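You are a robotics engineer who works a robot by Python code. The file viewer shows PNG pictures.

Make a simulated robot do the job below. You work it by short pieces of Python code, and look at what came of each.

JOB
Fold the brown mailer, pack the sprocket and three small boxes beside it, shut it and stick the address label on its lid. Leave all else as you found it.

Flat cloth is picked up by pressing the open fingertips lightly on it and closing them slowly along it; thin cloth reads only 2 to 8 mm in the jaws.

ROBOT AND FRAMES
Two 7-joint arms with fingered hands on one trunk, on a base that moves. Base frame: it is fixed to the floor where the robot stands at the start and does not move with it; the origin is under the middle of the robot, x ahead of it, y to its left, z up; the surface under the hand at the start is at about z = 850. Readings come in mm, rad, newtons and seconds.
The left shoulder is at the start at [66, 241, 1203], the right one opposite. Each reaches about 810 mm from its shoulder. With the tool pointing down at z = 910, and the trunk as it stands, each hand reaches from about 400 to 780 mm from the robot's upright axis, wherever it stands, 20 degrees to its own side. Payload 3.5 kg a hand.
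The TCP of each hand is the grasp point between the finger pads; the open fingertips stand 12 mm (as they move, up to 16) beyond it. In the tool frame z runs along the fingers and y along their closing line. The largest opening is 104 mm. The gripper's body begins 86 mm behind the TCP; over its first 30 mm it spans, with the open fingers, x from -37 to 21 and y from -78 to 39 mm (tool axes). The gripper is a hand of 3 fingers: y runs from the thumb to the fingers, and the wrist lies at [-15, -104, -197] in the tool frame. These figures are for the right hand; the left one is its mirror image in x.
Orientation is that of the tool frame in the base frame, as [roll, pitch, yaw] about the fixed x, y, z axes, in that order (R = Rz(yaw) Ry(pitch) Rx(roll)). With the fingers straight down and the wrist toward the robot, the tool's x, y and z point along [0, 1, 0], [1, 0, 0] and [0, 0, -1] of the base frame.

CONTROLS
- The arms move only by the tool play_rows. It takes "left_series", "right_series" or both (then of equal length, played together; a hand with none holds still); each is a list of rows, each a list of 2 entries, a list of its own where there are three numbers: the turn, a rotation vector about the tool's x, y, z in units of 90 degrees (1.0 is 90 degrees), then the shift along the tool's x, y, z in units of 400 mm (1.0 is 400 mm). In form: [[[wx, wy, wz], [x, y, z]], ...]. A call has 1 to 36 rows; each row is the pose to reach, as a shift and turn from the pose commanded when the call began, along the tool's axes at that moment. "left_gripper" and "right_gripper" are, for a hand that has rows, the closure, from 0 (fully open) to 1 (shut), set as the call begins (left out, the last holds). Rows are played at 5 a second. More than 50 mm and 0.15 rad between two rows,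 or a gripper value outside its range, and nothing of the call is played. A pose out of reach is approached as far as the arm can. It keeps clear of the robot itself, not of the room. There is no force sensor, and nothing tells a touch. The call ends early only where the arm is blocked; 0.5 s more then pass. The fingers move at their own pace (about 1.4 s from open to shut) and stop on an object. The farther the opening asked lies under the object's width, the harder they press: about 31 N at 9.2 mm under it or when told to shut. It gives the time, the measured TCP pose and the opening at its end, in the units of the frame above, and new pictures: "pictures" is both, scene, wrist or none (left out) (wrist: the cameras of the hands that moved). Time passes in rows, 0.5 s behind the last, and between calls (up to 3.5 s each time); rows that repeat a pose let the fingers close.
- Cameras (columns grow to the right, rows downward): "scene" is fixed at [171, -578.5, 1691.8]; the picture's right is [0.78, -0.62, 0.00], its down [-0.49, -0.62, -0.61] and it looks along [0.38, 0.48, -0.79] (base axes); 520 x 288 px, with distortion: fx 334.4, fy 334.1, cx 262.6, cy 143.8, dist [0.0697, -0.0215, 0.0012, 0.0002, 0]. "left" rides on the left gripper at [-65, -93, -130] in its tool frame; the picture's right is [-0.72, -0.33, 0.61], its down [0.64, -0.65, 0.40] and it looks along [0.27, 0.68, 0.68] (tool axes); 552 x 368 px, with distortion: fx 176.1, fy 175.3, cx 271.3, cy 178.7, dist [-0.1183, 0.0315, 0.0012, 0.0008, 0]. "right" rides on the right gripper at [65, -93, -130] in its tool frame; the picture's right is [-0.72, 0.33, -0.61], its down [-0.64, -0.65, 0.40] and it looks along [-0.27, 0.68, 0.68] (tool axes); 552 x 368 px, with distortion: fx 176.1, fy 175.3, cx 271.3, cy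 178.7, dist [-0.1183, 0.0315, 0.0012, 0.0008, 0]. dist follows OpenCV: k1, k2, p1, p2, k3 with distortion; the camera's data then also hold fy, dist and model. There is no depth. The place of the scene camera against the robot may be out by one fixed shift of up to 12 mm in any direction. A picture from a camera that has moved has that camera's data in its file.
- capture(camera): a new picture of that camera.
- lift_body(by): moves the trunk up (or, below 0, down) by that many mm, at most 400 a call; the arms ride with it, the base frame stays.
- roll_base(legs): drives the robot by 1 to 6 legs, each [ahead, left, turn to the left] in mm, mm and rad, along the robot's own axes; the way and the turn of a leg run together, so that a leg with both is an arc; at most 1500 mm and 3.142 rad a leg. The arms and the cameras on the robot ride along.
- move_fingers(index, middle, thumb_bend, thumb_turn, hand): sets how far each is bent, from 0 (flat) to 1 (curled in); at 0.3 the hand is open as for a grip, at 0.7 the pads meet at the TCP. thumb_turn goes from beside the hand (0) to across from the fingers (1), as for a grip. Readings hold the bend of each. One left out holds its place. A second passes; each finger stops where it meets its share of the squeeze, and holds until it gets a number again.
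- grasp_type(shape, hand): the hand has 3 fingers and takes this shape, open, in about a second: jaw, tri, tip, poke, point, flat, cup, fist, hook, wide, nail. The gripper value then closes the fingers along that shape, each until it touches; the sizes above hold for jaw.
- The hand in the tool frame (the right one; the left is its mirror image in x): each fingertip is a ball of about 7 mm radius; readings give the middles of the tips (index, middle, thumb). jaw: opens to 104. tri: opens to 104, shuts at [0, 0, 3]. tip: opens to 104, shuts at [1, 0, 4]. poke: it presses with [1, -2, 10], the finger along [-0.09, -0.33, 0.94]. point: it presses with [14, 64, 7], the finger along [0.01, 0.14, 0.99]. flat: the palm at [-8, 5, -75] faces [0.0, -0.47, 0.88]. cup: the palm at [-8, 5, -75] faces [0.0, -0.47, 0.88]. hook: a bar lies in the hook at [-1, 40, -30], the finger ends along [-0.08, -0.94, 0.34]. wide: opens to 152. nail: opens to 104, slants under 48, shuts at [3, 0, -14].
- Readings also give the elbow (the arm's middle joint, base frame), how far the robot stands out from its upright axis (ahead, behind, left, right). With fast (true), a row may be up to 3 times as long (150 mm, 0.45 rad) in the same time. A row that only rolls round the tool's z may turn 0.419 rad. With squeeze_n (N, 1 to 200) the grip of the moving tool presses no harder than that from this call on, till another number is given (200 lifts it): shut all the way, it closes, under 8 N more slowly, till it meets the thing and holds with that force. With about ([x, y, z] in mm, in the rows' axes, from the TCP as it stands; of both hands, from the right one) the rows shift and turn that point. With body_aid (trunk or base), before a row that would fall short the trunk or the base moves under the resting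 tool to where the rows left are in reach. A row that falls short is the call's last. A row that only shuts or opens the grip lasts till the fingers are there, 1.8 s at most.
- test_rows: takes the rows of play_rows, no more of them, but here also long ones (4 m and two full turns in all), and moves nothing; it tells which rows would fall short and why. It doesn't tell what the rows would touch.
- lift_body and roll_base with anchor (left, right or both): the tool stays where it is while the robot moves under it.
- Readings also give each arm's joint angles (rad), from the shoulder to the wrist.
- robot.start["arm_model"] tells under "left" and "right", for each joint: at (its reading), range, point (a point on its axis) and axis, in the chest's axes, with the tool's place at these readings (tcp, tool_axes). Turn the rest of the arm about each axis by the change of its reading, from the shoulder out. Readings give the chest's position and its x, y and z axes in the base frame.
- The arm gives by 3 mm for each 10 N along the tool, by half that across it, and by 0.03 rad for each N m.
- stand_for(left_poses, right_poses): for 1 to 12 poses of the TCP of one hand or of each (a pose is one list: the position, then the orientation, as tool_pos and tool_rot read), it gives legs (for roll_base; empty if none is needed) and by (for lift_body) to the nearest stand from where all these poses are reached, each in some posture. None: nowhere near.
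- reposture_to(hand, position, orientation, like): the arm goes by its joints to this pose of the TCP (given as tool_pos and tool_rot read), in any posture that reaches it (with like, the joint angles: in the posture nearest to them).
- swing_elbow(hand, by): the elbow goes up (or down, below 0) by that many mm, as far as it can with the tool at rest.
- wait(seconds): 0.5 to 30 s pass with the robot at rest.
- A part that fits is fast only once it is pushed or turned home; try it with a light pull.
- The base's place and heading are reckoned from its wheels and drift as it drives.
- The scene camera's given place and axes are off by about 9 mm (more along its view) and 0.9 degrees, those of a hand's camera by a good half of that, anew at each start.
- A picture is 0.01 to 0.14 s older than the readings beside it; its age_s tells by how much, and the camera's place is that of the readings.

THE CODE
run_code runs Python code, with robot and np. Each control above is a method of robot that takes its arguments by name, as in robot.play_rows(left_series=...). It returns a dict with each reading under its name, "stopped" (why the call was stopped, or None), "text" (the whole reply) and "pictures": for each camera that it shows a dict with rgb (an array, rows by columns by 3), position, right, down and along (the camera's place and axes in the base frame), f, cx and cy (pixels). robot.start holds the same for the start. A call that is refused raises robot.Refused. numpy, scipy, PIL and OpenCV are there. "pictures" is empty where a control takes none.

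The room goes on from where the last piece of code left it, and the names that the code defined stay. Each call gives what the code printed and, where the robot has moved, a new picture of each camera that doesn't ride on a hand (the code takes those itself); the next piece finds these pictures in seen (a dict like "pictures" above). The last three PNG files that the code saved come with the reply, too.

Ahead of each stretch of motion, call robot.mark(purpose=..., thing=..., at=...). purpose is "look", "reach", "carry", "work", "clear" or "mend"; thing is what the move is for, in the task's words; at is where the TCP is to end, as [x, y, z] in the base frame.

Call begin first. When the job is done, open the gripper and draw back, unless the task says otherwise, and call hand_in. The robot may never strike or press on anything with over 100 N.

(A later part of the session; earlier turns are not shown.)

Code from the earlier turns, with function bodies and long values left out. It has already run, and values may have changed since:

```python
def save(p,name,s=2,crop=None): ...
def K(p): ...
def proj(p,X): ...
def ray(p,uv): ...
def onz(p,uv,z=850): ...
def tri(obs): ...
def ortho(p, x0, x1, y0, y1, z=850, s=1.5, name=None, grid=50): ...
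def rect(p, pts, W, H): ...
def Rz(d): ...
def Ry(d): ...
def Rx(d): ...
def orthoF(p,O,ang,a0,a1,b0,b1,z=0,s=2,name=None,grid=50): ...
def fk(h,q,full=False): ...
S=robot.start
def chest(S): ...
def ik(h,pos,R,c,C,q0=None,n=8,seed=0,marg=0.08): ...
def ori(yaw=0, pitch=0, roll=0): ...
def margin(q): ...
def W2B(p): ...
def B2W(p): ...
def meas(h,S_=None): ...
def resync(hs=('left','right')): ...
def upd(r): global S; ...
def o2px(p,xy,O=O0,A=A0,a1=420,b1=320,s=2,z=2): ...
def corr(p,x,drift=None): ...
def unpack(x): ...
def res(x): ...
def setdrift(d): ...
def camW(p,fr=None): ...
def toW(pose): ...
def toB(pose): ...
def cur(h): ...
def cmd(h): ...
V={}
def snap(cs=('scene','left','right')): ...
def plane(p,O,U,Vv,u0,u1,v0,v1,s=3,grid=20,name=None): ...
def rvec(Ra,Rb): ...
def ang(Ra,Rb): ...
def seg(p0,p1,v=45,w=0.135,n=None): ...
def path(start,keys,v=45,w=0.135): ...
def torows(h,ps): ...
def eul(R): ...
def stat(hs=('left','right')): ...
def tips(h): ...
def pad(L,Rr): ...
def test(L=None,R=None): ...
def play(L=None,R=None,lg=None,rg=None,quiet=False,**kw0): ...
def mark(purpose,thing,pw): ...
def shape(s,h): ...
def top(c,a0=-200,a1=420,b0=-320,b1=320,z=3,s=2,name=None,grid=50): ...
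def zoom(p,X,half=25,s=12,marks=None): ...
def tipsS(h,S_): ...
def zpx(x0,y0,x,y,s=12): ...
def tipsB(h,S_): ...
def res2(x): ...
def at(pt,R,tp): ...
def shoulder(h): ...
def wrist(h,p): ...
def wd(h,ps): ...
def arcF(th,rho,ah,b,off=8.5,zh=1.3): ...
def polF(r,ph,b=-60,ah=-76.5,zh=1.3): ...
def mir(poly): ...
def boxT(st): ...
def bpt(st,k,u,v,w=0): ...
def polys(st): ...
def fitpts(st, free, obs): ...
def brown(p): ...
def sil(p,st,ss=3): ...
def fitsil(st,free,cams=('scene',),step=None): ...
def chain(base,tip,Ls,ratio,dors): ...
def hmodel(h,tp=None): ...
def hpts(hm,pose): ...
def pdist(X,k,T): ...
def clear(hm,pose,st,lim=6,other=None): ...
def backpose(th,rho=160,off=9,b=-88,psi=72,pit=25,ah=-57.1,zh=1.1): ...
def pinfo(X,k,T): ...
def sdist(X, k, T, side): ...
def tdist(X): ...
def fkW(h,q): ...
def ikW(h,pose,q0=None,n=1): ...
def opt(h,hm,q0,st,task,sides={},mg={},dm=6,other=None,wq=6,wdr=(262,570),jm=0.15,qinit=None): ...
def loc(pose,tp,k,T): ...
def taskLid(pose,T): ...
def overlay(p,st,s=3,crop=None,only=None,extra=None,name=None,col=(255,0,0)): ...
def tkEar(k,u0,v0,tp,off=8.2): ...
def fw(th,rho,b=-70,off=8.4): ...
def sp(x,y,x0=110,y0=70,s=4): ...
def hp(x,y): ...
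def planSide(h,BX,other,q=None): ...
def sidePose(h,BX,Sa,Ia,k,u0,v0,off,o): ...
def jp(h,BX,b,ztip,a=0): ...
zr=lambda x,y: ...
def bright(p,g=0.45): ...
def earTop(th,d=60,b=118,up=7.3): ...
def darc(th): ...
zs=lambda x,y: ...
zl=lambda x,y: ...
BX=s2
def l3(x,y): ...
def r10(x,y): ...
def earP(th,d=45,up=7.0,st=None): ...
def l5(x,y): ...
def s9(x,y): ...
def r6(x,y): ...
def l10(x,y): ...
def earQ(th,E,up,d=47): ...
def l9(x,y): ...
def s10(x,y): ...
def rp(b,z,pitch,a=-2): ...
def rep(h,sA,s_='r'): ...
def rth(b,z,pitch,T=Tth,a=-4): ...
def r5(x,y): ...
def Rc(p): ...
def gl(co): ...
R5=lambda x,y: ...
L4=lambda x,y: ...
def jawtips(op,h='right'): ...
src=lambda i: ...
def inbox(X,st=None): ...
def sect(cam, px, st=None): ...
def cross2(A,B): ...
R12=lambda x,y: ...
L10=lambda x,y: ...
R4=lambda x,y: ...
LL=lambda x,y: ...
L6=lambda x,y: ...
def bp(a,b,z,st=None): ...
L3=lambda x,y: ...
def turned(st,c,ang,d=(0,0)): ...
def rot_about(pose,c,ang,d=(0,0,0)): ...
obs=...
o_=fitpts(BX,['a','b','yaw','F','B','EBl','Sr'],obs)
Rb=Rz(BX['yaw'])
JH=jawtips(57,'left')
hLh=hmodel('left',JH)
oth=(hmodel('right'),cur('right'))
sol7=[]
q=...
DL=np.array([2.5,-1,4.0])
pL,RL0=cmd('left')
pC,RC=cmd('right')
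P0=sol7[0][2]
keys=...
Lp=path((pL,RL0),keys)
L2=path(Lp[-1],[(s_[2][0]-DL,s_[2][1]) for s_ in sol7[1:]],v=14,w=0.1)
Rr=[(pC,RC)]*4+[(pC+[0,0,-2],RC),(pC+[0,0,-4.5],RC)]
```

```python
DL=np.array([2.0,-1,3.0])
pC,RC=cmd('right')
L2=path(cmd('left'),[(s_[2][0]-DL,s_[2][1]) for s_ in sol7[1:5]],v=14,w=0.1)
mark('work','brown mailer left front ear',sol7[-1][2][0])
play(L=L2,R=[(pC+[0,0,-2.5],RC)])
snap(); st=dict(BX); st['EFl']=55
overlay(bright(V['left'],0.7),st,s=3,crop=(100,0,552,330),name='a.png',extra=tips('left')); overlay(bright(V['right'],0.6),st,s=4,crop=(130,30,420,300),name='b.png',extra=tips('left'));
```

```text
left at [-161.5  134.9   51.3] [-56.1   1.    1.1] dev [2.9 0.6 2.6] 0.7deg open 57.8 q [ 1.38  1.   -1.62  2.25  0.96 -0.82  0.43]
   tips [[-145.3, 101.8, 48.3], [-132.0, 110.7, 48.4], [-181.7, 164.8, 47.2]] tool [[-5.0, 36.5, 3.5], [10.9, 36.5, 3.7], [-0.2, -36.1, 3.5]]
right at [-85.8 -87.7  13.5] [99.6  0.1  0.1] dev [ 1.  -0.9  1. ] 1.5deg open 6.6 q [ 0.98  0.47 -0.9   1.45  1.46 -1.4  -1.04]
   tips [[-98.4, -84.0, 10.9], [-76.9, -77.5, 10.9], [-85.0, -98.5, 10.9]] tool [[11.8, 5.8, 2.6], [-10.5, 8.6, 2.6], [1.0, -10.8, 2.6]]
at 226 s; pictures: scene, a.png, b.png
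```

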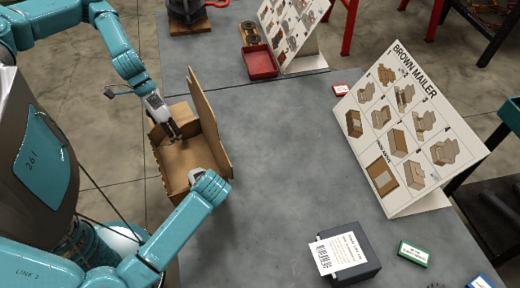

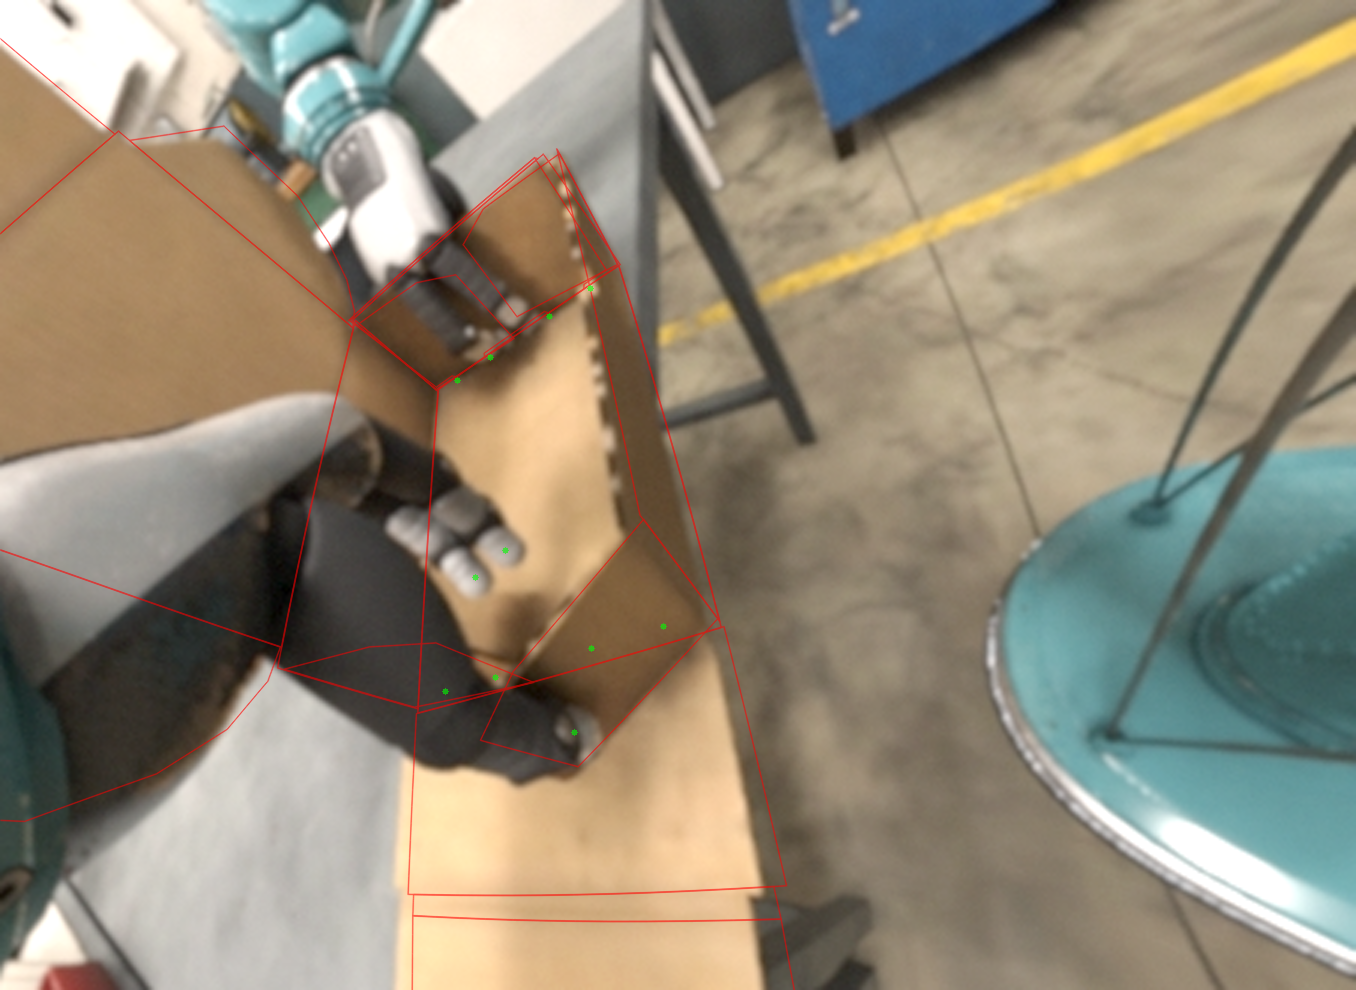

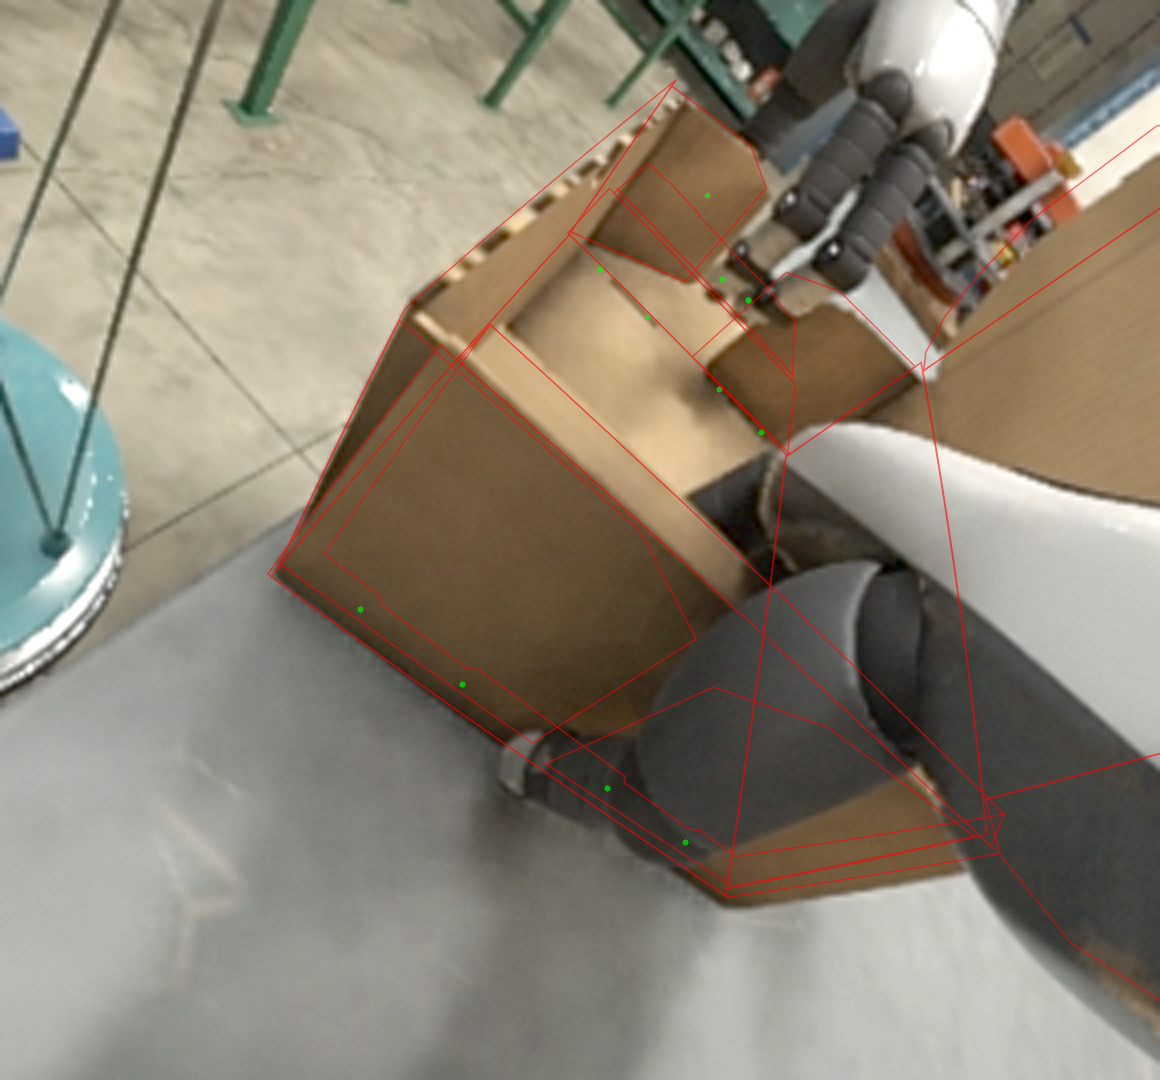

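```python
BX.update(turned(BX,cur('right')[0],-1.25)); Rb=Rz(BX['yaw'])
def earPose(e,o3,tp,off_,u0=-120,v0=168):
    s=dict(BX); s['EFl']=e; return at(bpt(s,'EFl',u0,v0,-off_),Rb@ori(*o3),tp)
ks=[earPose(e,o3,JH[2],8.6) for e,o3 in ((75,(-78,0,2)),(95,(-86,0,3)),(110,(-90,0,3)),(123,(-93,0,3)))]
gp=earPose(91,(-90,0,0),np.array([1,0,3.5]),0,u0=-124,v0=166)
L2=path(cmd('left'),[(k_[0]-DL,k_[1]) for k_ in ks],v=15,w=0.1)
L3_=path(L2[-1],[(gp[0]-DL,gp[1])],v=22)
mark('work','brown mailer left front ear',ks[-1][0])
play(L=L2+L3_)
snap(); st=dict(BX); st['EFl']=88; print(inbox(tips('left')).round(1))
overlay(bright(V['left'],0.7),st,s=3,crop=(100,0,552,330),name='a.png',extra=tips('left')); overlay(bright(V['right'],0.6),st,s=4,crop=(130,30,420,300),name='b.png',extra=tips('left'));
```

```text
left at [-161.   132.2   56.7] [-78.3   0.7   0.5] dev [0.5 1.2 2.5] 0.9deg open 57.3 q [ 1.48  0.96 -1.67  2.08  1.5  -0.75 -0.29]
   tips [[-158.5, 95.4, 53.6], [-142.9, 98.6, 53.5], [-168.4, 167.5, 52.8]] tool [[-5.0, 36.5, 3.5], [10.9, 36.5, 3.7], [-0.2, -36.1, 3.5]]
[[-38.2  80.5  53.6]
 [-22.3  80.6  53.5]
 [-33.6 153.2  52.8]]
at 228 s; pictures: scene, a.png, b.png
```

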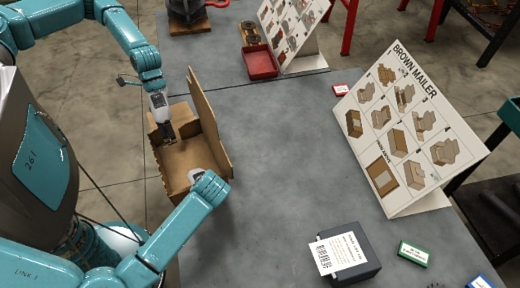

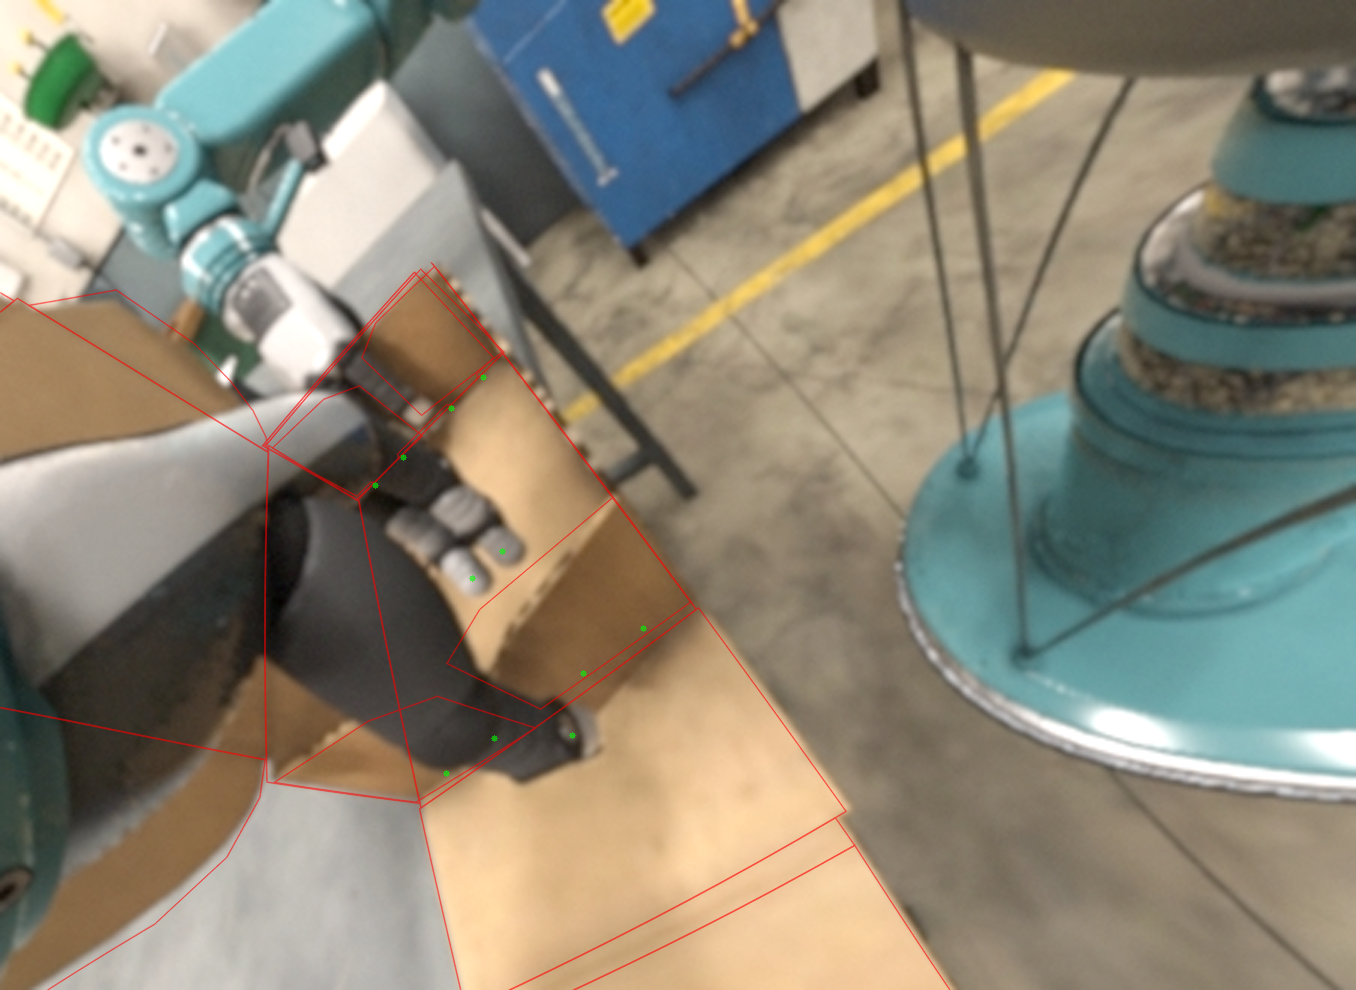

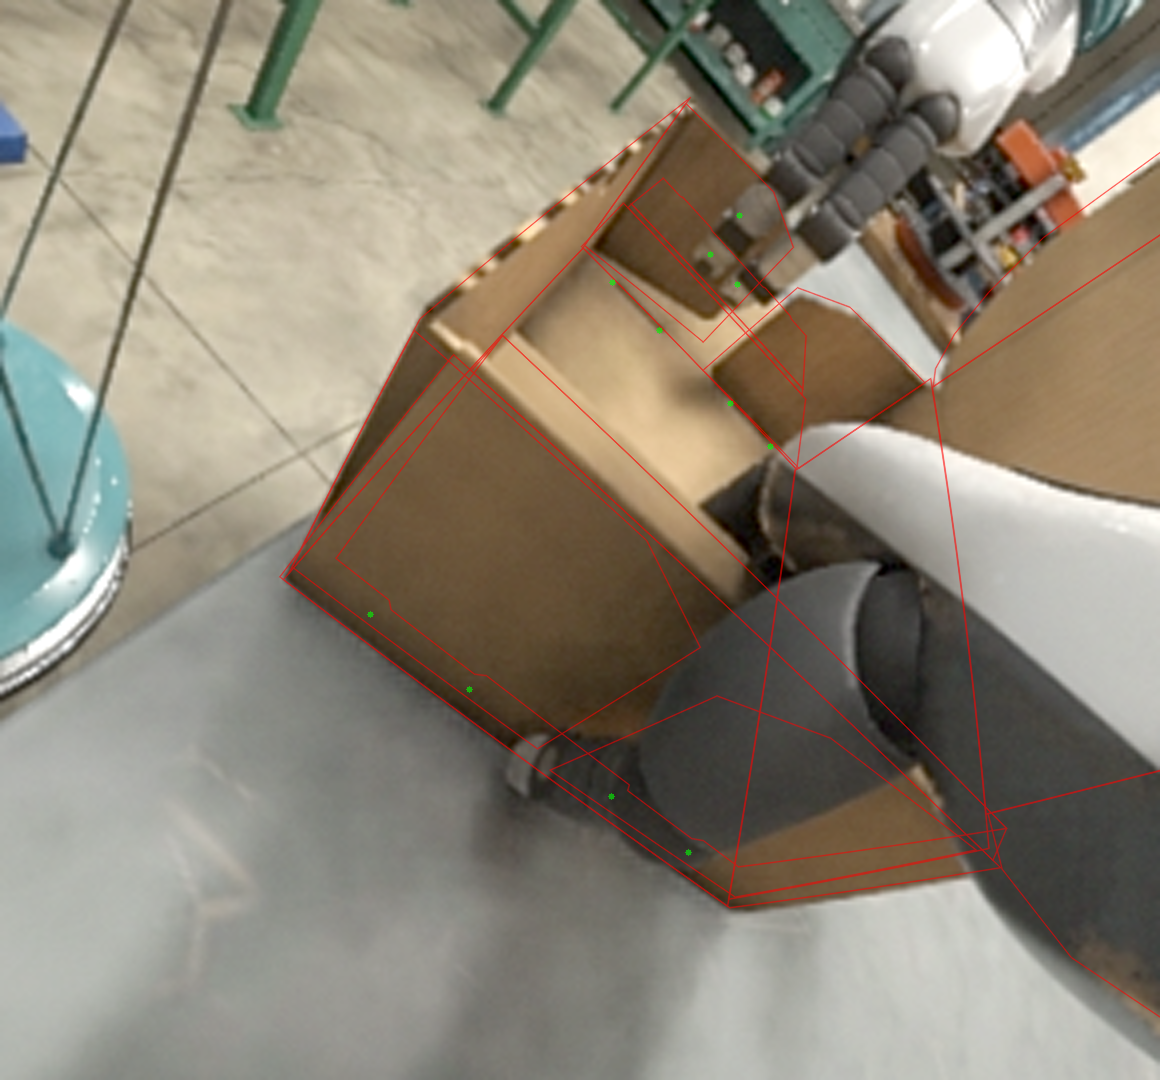

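```python
pL,RL0=cmd('left'); pC,RC=cmd('right')
mark('work','mailer: right the front wall by its ear',pL)
g1=(pL+Rb@np.array([0,0,0.]),RL0)
play(L=[g1]*3,lg=1.0,squeeze_n=45)
play(R=[(pC+[0,0,4],RC)],squeeze_n=7,quiet=True)
ks=[(pL+Rb@np.array(d_),Rb@Ry(r_)@Rb.T@RL0) for d_,r_ in (((2,0,-3),1),((4,0,-7),2),((6,0,-11),3),((7.5,0,-15),4))]
play(L=ks)
snap(); stat(['right']); st=dict(BX); st.update(EFl=90,F=89); print(inbox(tips('left')).round(1))
overlay(bright(V['left'],0.7),st,s=3,crop=(100,0,552,330),name='a.png',extra=tips('left')); overlay(bright(V['right'],0.6),st,s=4,crop=(130,30,420,300),name='b.png',extra=tips('left'));
```

```text
left at [-161.1  131.9   56.3] [-78.5   0.7   0.6] dev [0.4 1.  2.1] 0.9deg open 0.0 q [ 1.48  0.96 -1.67  2.08  1.5  -0.75 -0.3 ]
   tips [[-166.8, 127.6, 53.6], [-149.8, 131.6, 52.5], [-164.4, 139.5, 53.8]] tool [[-6.5, 3.1, 2.7], [11.0, 2.5, 3.9], [-1.7, -8.1, 2.4]]
left at [-150.2  131.6   49.1] [-78.6   1.   -3.4] dev [ 3.9 -0.9  9.9] 1.2deg open 0.0 q [ 1.46  0.92 -1.66  1.97  1.64 -0.77 -0.42]
   tips [[-156.1, 127.2, 46.8], [-141.9, 130.2, 45.2], [-152.9, 139.7, 48.0]] tool [[-6.5, 3.1, 2.7], [8.1, 2.9, 3.5], [-0.9, -8.5, 1.0]]
right at [-87.6 -88.7  15.5] [99.6  0.   0.3] dev [-0.8 -1.9 -1. ] 1.6deg open 7.2 q [ 0.98  0.46 -0.91  1.45  1.46 -1.4  -1.05]
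   tips [[-95.4, -80.5, 12.4], [-78.0, -77.7, 11.0], [-85.6, -99.7, 12.5]] tool [[6.4, 9.4, 3.1], [-11.3, 9.3, 4.4], [-0.1, -11.2, 3.0]]
[[-29.6 111.2  46.8]
 [-15.1 111.4  45.2]
 [-23.9 122.8  48. ]]
at 233 s; pictures: scene, a.png, b.png
```

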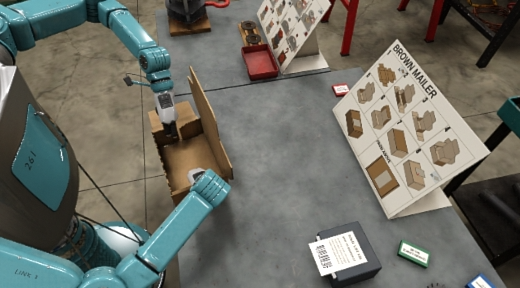

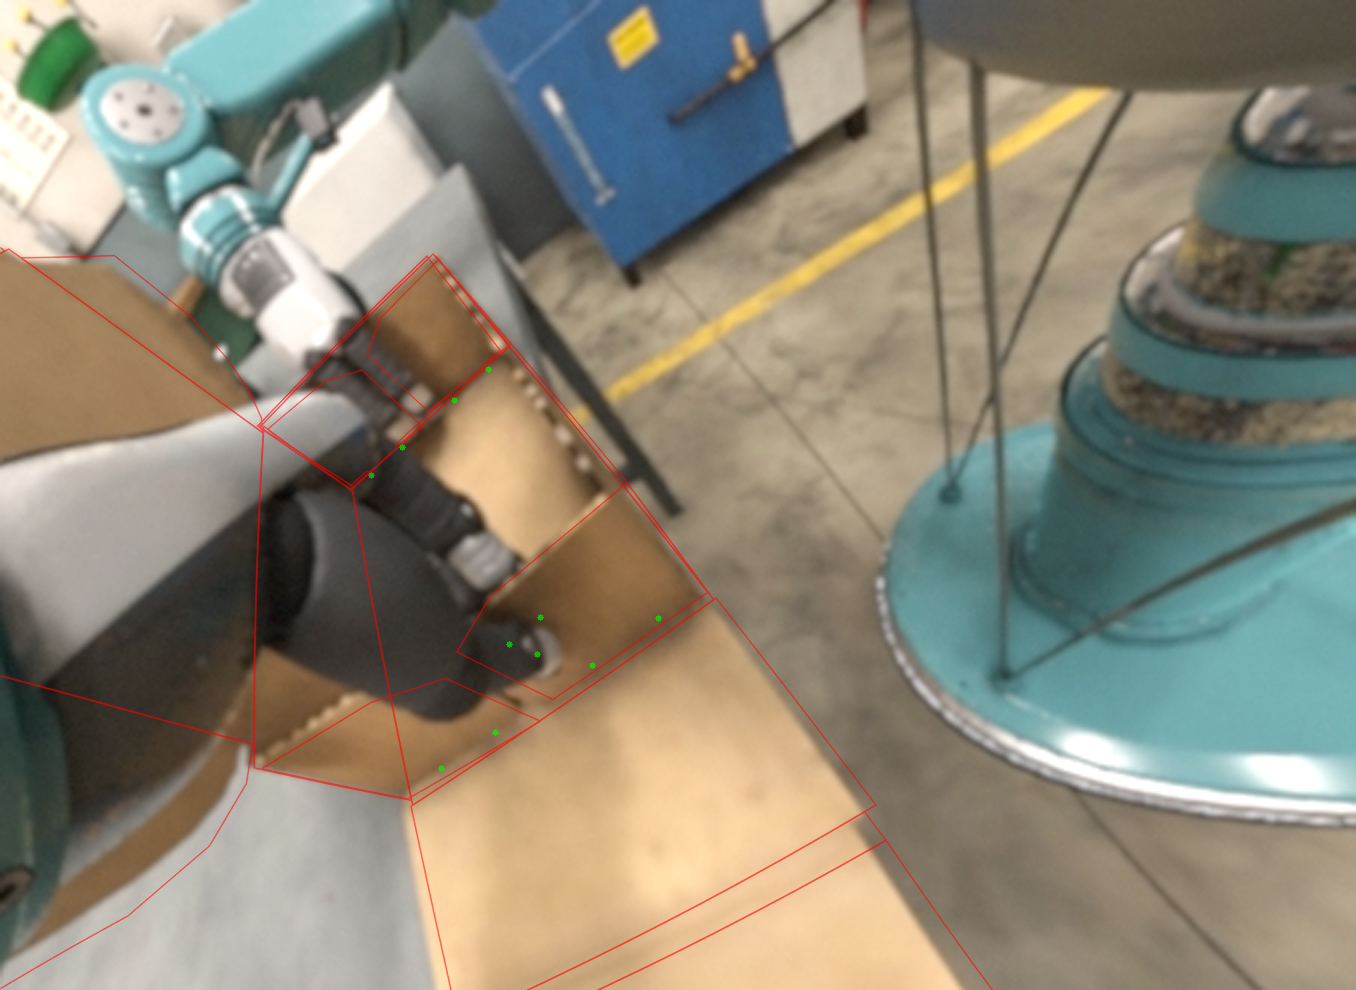

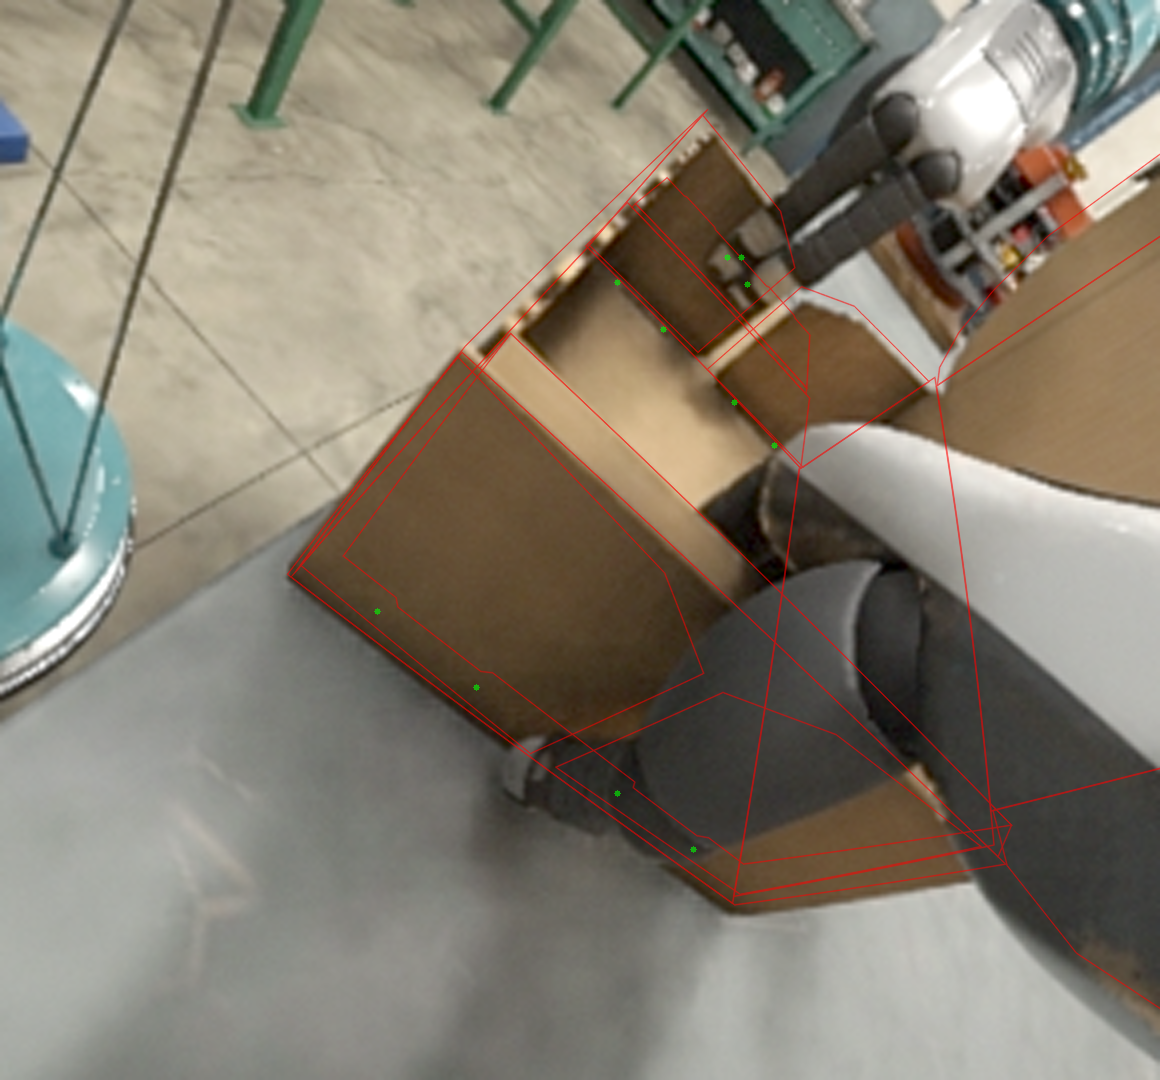

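```python
obs=[(V['right'],'Sr',-77.5,-118,R4(288,576)),(V['right'],'Sr',77.5,-118,R4(736,912)),(V['right'],'Sr',-77.5,-197,R4(458,357)),
(V['right'],'EBl',79,187,R4(716,380)),(V['right'],'EBl',138,187,R4(801,300)),(V['right'],'F',-154.6,115.8,R4(712,128)),(V['right'],'EFl',-79,187,R4(700,356)),(V['right'],'B',155,115.8,R4(934,388)),
(V['left'],'Sl',-77.5,197,L3(866,812-120)),(V['left'],'B',155,115.8,L3(253,762-120)),(V['left'],'base',76.5,116,L3(406,800-120))]
st=dict(BX); st.update(EFl=90,F=90.5,B=90.5)
o_=fitpts(st,['a','b','yaw','F','B','EBl','EFl','Sr'],obs)
BX.update(o_); Rb=Rz(BX['yaw']); oth=(hmodel('right'),cur('right'))
DL=np.array([1.5,0,3.0]); pL,RL0=cmd('left'); pC,RC=cmd('right')
ks=[earPose(e,o3,JH[2],8.6,u0=u_) for e,o3,u_ in ((100,(-88,0,2),-112),(114,(-91,0,3),-108),(127,(-94,0,3),-106),(140,(-97,0,3),-106))]
JN=np.array([[-6,5.8,3.9],[6.5,2,2],[-0.9,-0.1,2.]]); hLc=hmodel('left',JN); midN=(JN[0]+JN[1])/2
Rs=Rb@ori(-88,18,5); sp0=at(bp(-50,-112.5,89),Rs,midN)
L1=[(pL+[-1,0,5],RL0),(pL+[-2,0,7],RL0),(pL+[-2,-2,7],RL0)]
L1+=path(L1[-1],[(ks[0][0]-DL,ks[0][1],18)]+[(k_[0]-DL,k_[1]) for k_ in ks[1:]],v=14,w=0.1)
e_=L1[-1]
L1+=path(e_,[(e_[0]+Rb@np.array([16,6,28]),e_[1],30),(e_[0]+Rb@np.array([14,-14,72]),Rb@ori(-92,6,4),45)])
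L2=path(L1[-1],[(sp0[0]-DL+[0,16,26],Rs,40),(sp0[0]-DL+[0,0,10],Rs,20)])
st=dict(BX); st['EFl']=100
print([clear(hLh,(p_[0]+DL,p_[1]),st,lim=5,other=oth) for p_ in L1[-4:]],[clear(hLh,(p_[0]+DL,p_[1]),st,lim=5,other=oth) for p_ in L2[:2]],[clear(hLc,(p_[0]+DL,p_[1]),st,lim=5,other=oth) for p_ in L2])
print(len(L1),len(L2)); test(L=L1+L2)
```

```text
{'a': -103.0, 'b': 23.5, 'yaw': 10.9, 'F': 92.0, 'B': 92.5, 'EBl': 93.9, 'EFl': 85.3, 'Sr': 88.5} res [-0.1 -0.4 -0.7 -0.7  0.2  0.2 -2.5  0.1  0.  -0.8  1.4 -1.6 -0.9 -0.2  0.5 -1.8 -1.5 -0.5 -1.5  1.  -0.5 -0.4]
[{'thb-EFl': 5}, {'thb-EFl': 3}, {}, {}] [{}, {'mid-otherhand+10': 1, 'midTip-otherhand+10': 1}] [{}, {}, {'mid-otherhand+10': 4}, {'mid-otherhand+10': -1, 'midTip-otherhand+10': -1}, {'mid-otherhand+10': -4, 'midTip-otherhand+10': -3, 'thbTip-otherhand+10': 4}, {'mid-otherhand+10': -4, 'midTip-otherhand+10': -1}]
13 6
19 rows: every row is in reach
left fingertips at the last pose, as now bent (base frame): [[283.0, -98.0, 950.0], [298.0, -101.0, 951.0], [291.0, -88.0, 948.0]]
at 233 s; pictures: scene
```

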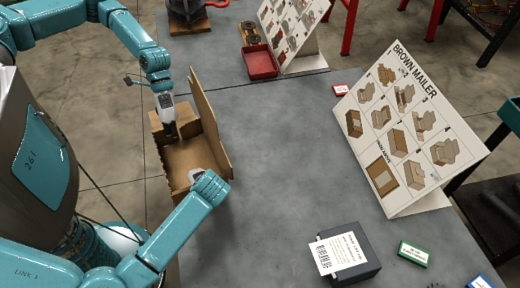

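```python
Rs=Rb@ori(-88,18,7); sp0=at(bp(-56,-112.5,89),Rs,midN)
L2=path(L1[-1],[(sp0[0]-DL+Rb@np.array([-4,20,26]),Rs,40),(sp0[0]-DL+[0,0,10],Rs,20)])
mark('work','brown mailer left front ear',ks[-1][0])
play(L=L1,R=[(pC,RC)],lg=0.45,rg=1.0,squeeze_n=12,quiet=True)
snap(['right']); st=dict(BX); st['EFl']=92; overlay(bright(V['right'],0.6),st,s=3,crop=(130,30,420,300),name='c.png',extra=tips('left'))
mark('reach','mailer: press the right fold down',sp0[0])
play(L=L2,lg=1.0,squeeze_n=45)
snap(); stat(['right']); print(inbox(tips('left')).round(1))
overlay(bright(V['left'],0.7),st,s=4,crop=(140,80,460,330),name='a.png',extra=tips('left')); overlay(bright(V['right'],0.6),st,s=4,crop=(130,30,420,300),name='b.png',extra=tips('left'));
```

```text
left at [-136.9  -92.7   98.7] [-77.   18.5   7.5] dev [2.8 0.5 1.1] 0.7deg open 6.8 q [ 1.4   0.41 -1.57  1.92  0.89 -0.64  0.3 ]
   tips [[-139.5, -104.9, 97.8], [-124.8, -98.4, 97.5], [-139.0, -79.2, 90.9]] tool [[-5.3, 10.7, 3.8], [10.3, 7.0, 5.1], [0.0, -15.4, 3.2]]
right at [-87.5 -88.5  15.6] [99.7  0.   0.3] dev [-0.7 -1.6 -0.9] 1.6deg open 5.8 q [ 0.98  0.47 -0.9   1.45  1.46 -1.4  -1.04]
   tips [[-94.8, -82.2, 12.6], [-77.9, -77.4, 11.1], [-85.5, -99.5, 12.6]] tool [[6.2, 7.4, 3.0], [-11.3, 9.3, 4.4], [-0.1, -11.2, 3.0]]
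[[ -60.1 -119.2   97.8]
 [ -44.4 -115.5   97.5]
 [ -54.7  -94.1   90.9]]
at 238 s; pictures: scene, c.png, a.png, b.png
```

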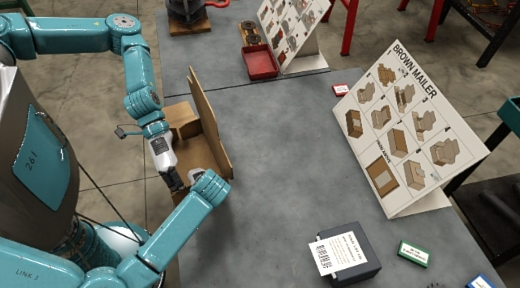

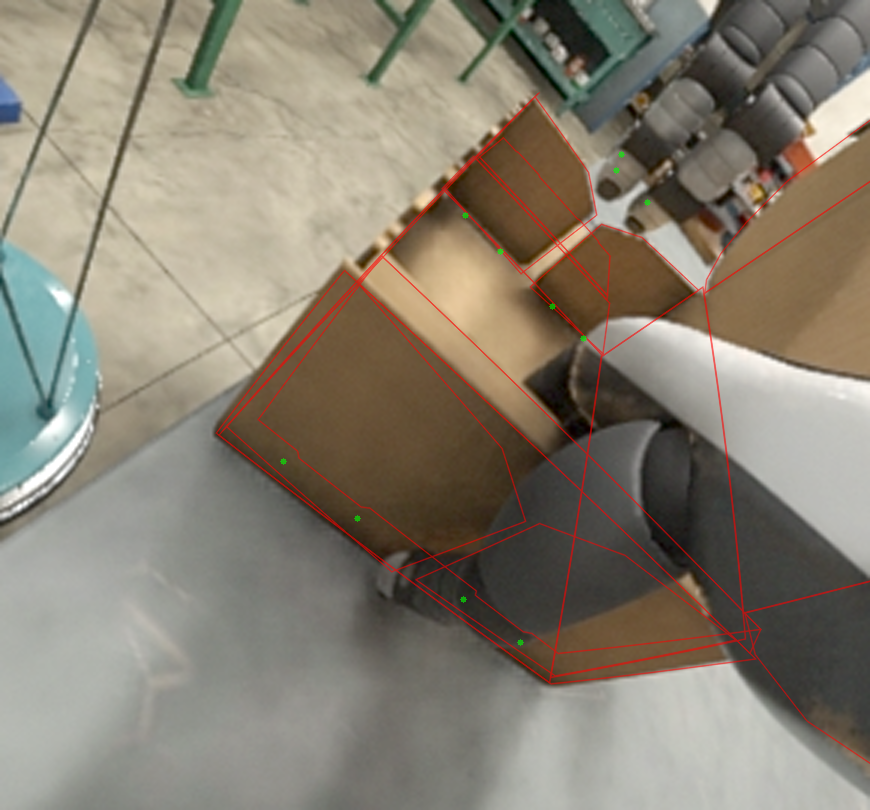

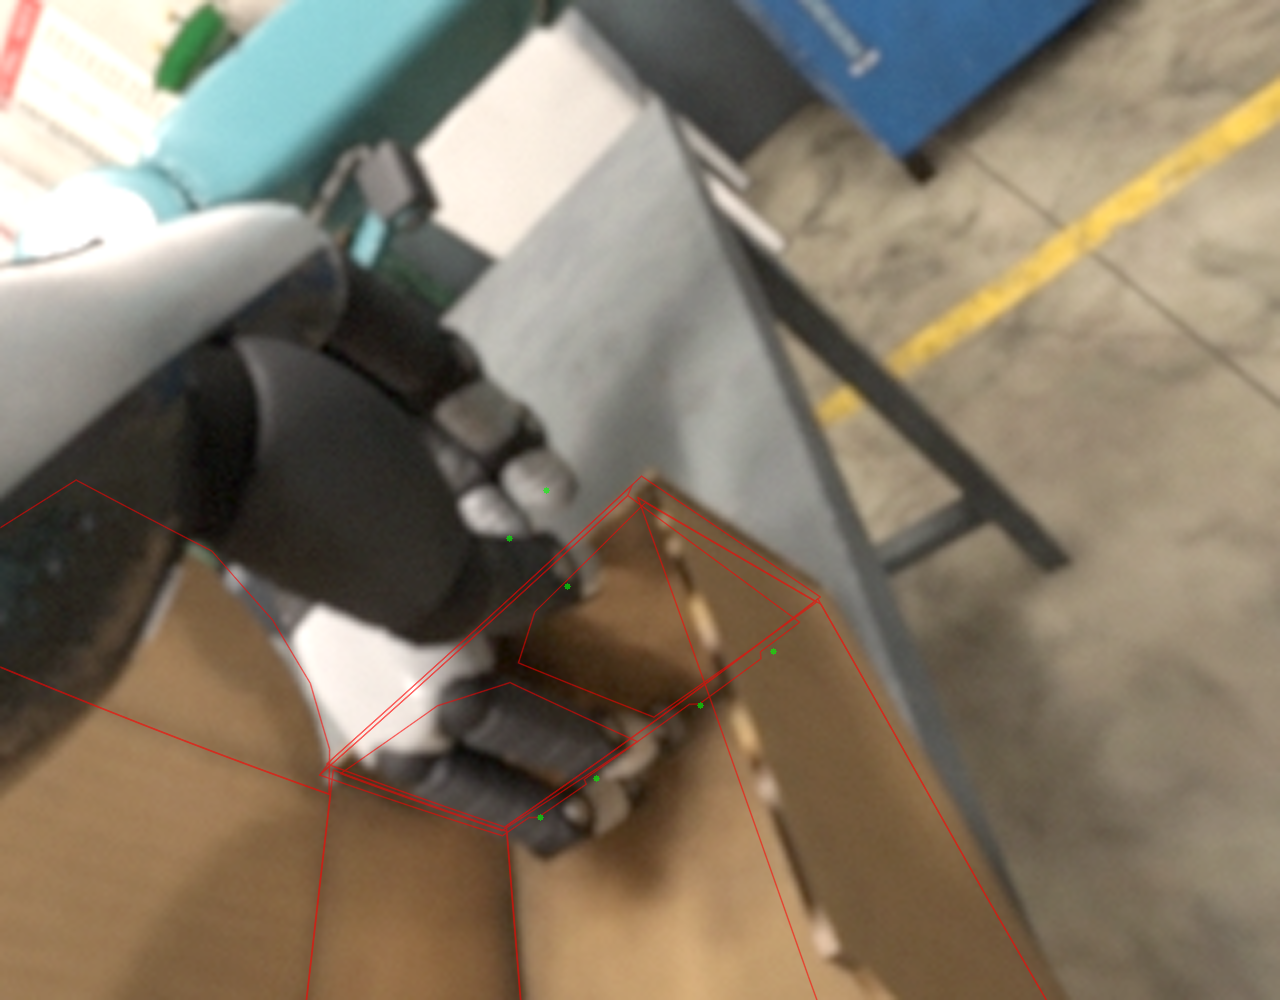

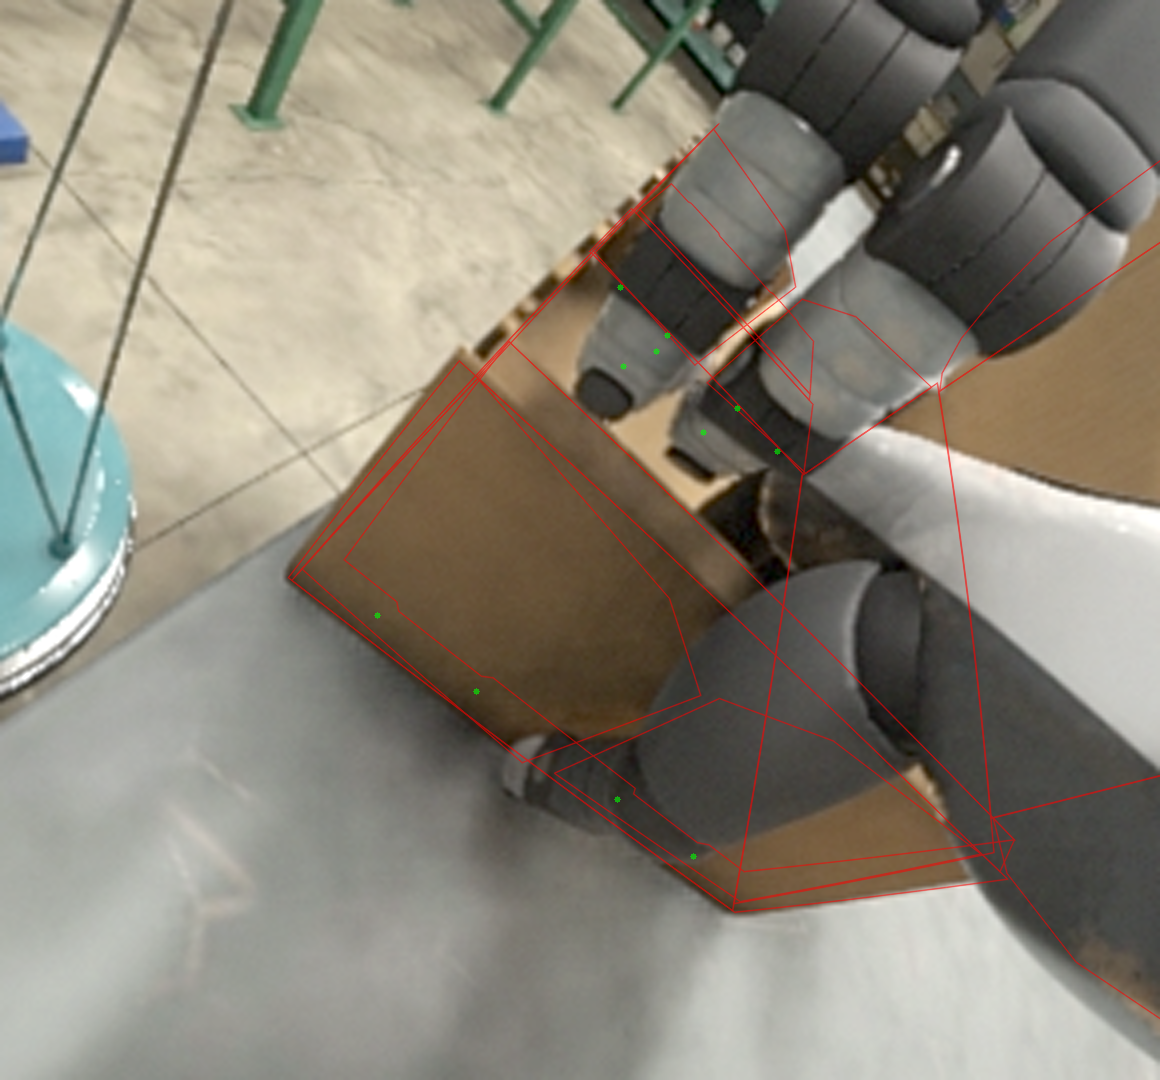

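```python
upd(robot.capture(camera='left')); snap(); stat(); print(inbox(tips('left')).round(1),inbox(tips('right')).round(1))
BX.update(F=90.5,B=90.5,EFl=90,EBl=91,Sr=89)
overlay(bright(V['left'],0.7),BX,s=10,crop=(235,170,345,290),name='a.png',extra=tips('left')); overlay(bright(V['right'],0.6),BX,s=8,crop=(220,80,370,220),name='b.png',extra=tips('left'));
```

```text
left at [-136.9  -92.7   98.7] [-77.   18.5   7.5] dev [2.8 0.5 1.1] 0.7deg open 6.8 q [ 1.4   0.41 -1.57  1.92  0.89 -0.64  0.3 ]
   tips [[-139.5, -104.9, 97.8], [-124.8, -98.4, 97.5], [-139.0, -79.2, 90.9]] tool [[-5.3, 10.7, 3.8], [10.3, 7.0, 5.1], [0.0, -15.4, 3.2]]
right at [-87.5 -88.5  15.6] [99.7  0.   0.3] dev [-0.7 -1.6 -0.9] 1.6deg open 5.8 q [ 0.98  0.47 -0.9   1.45  1.46 -1.4  -1.04]
   tips [[-94.8, -82.2, 12.6], [-77.9, -77.4, 11.1], [-85.5, -99.5, 12.6]] tool [[6.2, 7.4, 3.0], [-11.3, 9.3, 4.4], [-0.1, -11.2, 3.0]]
[[ -60.1 -119.2   97.8]
 [ -44.4 -115.5   97.5]
 [ -54.7  -94.1   90.9]] [[ -12.  -105.3   12.6]
 [   5.6 -103.8   11.1]
 [  -6.  -124.1   12.6]]
at 238 s; pictures: a.png, b.png
```

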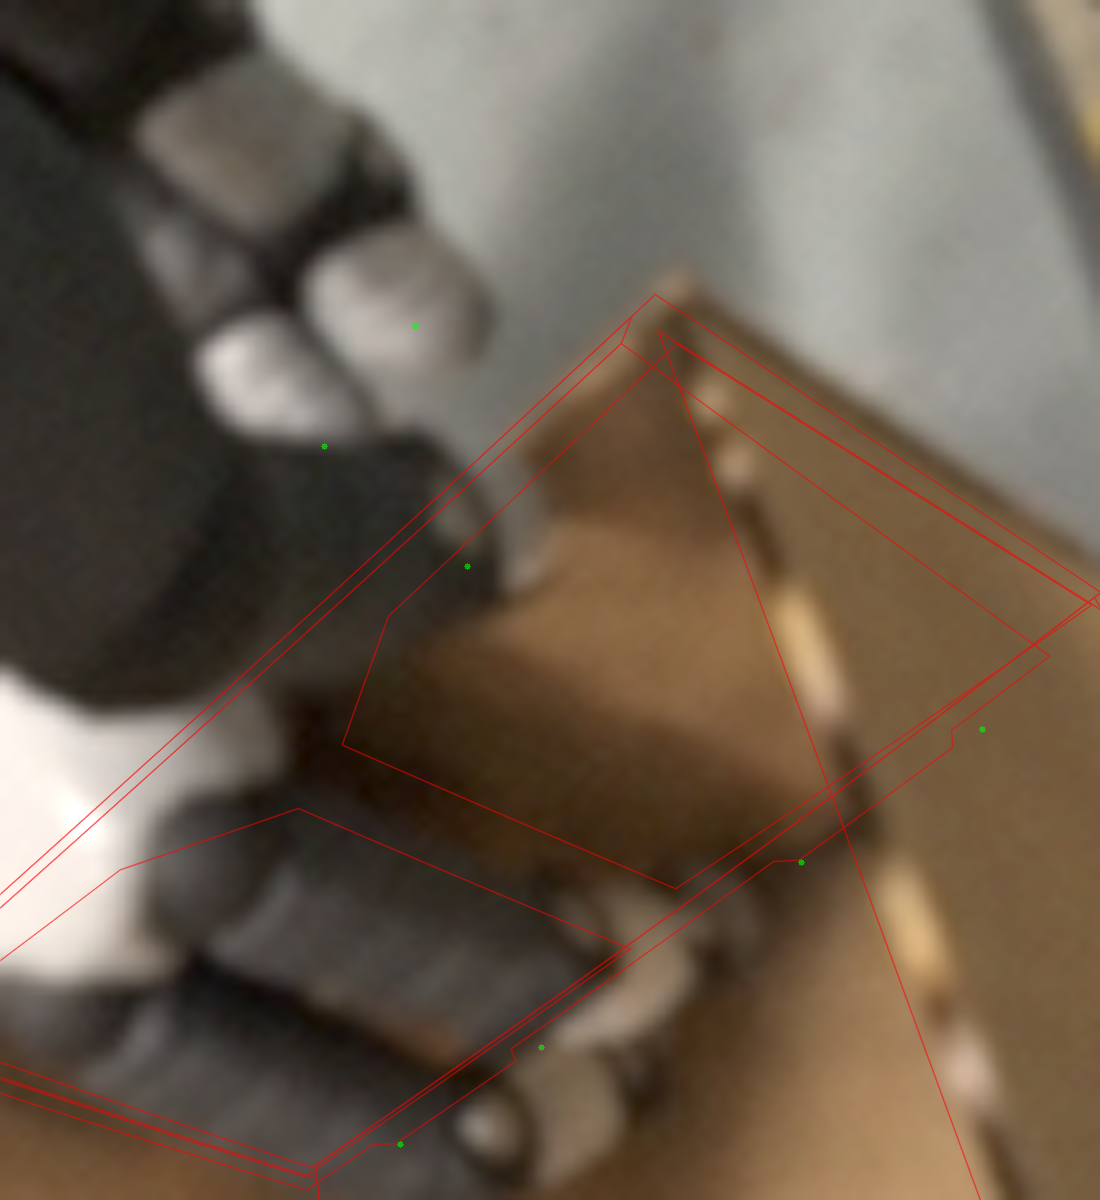

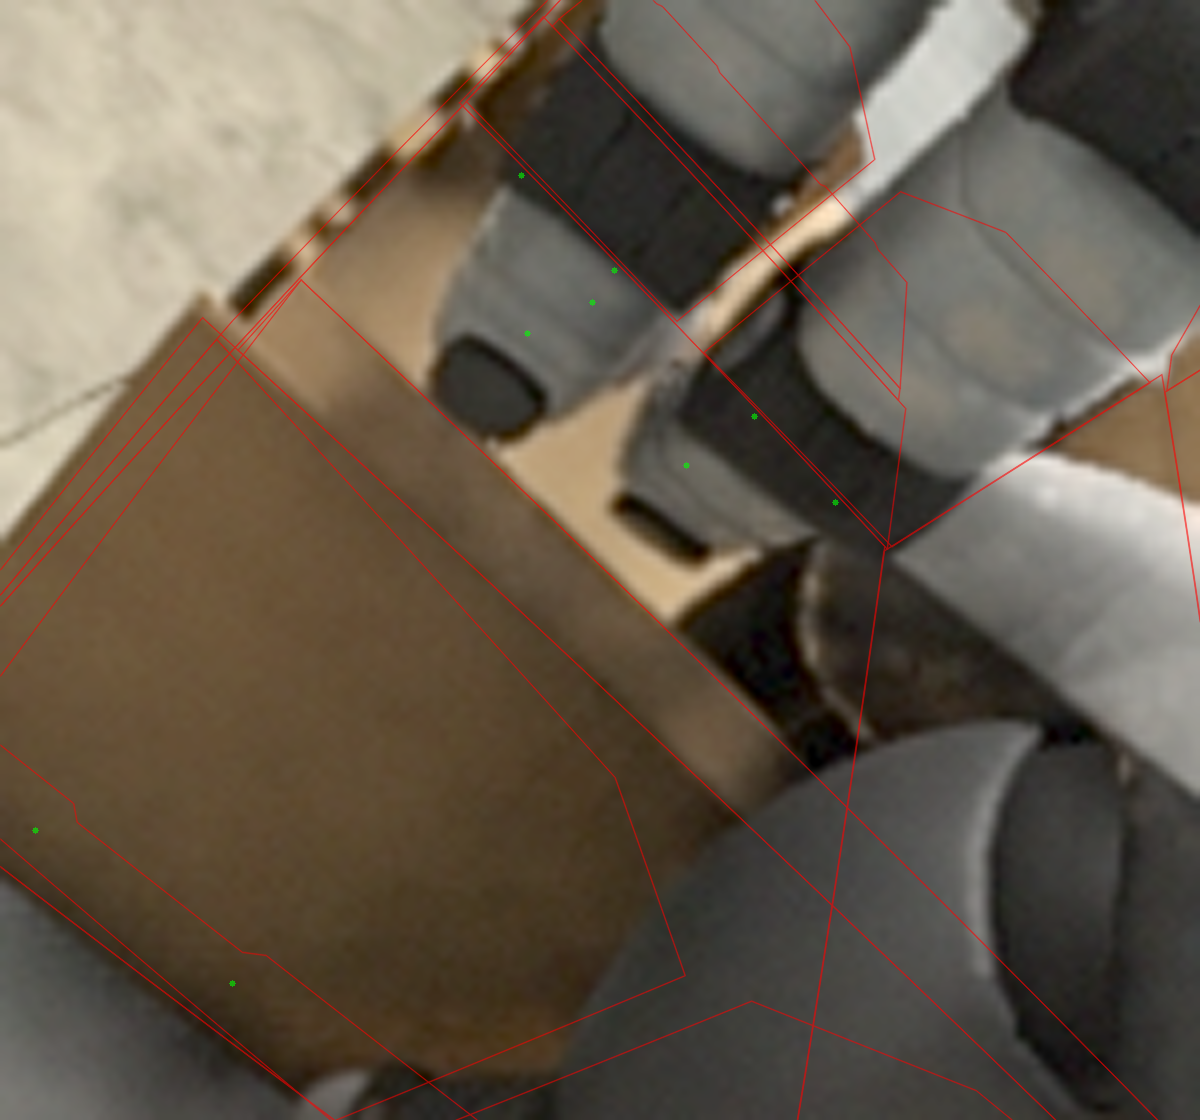

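```python
pL,RL0=cmd('left')
ks=[(pL+Rb@np.array(d_),RL0) for d_ in ((0,0.5,0),(0,0.7,-1),(0,0.7,-5),(0,0.5,-9),(0.2,0,-13),(0.4,-0.5,-17))]
mark('work','mailer: press the right fold down',ks[-1][0])
play(L=ks)
snap(); stat(['right']); print(inbox(tips('left')).round(1),inbox(tips('right')).round(1))
overlay(bright(V['left'],0.7),BX,s=10,crop=(235,170,345,290),name='a.png',extra=tips('left')); overlay(bright(V['right'],0.6),BX,s=8,crop=(220,80,370,220),name='b.png',extra=tips('left'));
```

```text
left at [-138.3  -95.    93.9] [-77.3  18.9   7.4] dev [ 0.9 -1.5 13.3] 1.0deg open 0.1 q [ 1.37  0.41 -1.57  1.91  0.87 -0.62  0.3 ]
   tips [[-143.6, -98.6, 89.9], [-126.3, -93.7, 92.6], [-136.5, -92.7, 91.9]] tool [[-6.4, 1.2, 3.8], [11.7, 0.3, 3.1], [2.0, -2.5, 1.5]]
right at [-87.6 -88.5  15.6] [99.6  0.   0.2] dev [-0.9 -1.7 -0.9] 1.6deg open 5.9 q [ 0.98  0.47 -0.9   1.45  1.46 -1.4  -1.04]
   tips [[-95.0, -82.3, 12.6], [-78.1, -77.5, 11.2], [-85.7, -99.6, 12.6]] tool [[6.2, 7.4, 3.0], [-11.3, 9.3, 4.4], [-0.1, -11.2, 3.0]]
[[ -62.9 -112.3   89.9]
 [ -45.1 -110.6   92.6]
 [ -54.9 -107.8   91.9]] [[ -12.1 -105.4   12.6]
 [   5.4 -103.9   11.2]
 [  -6.3 -124.1   12.6]]
at 239 s; pictures: scene, a.png, b.png
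```

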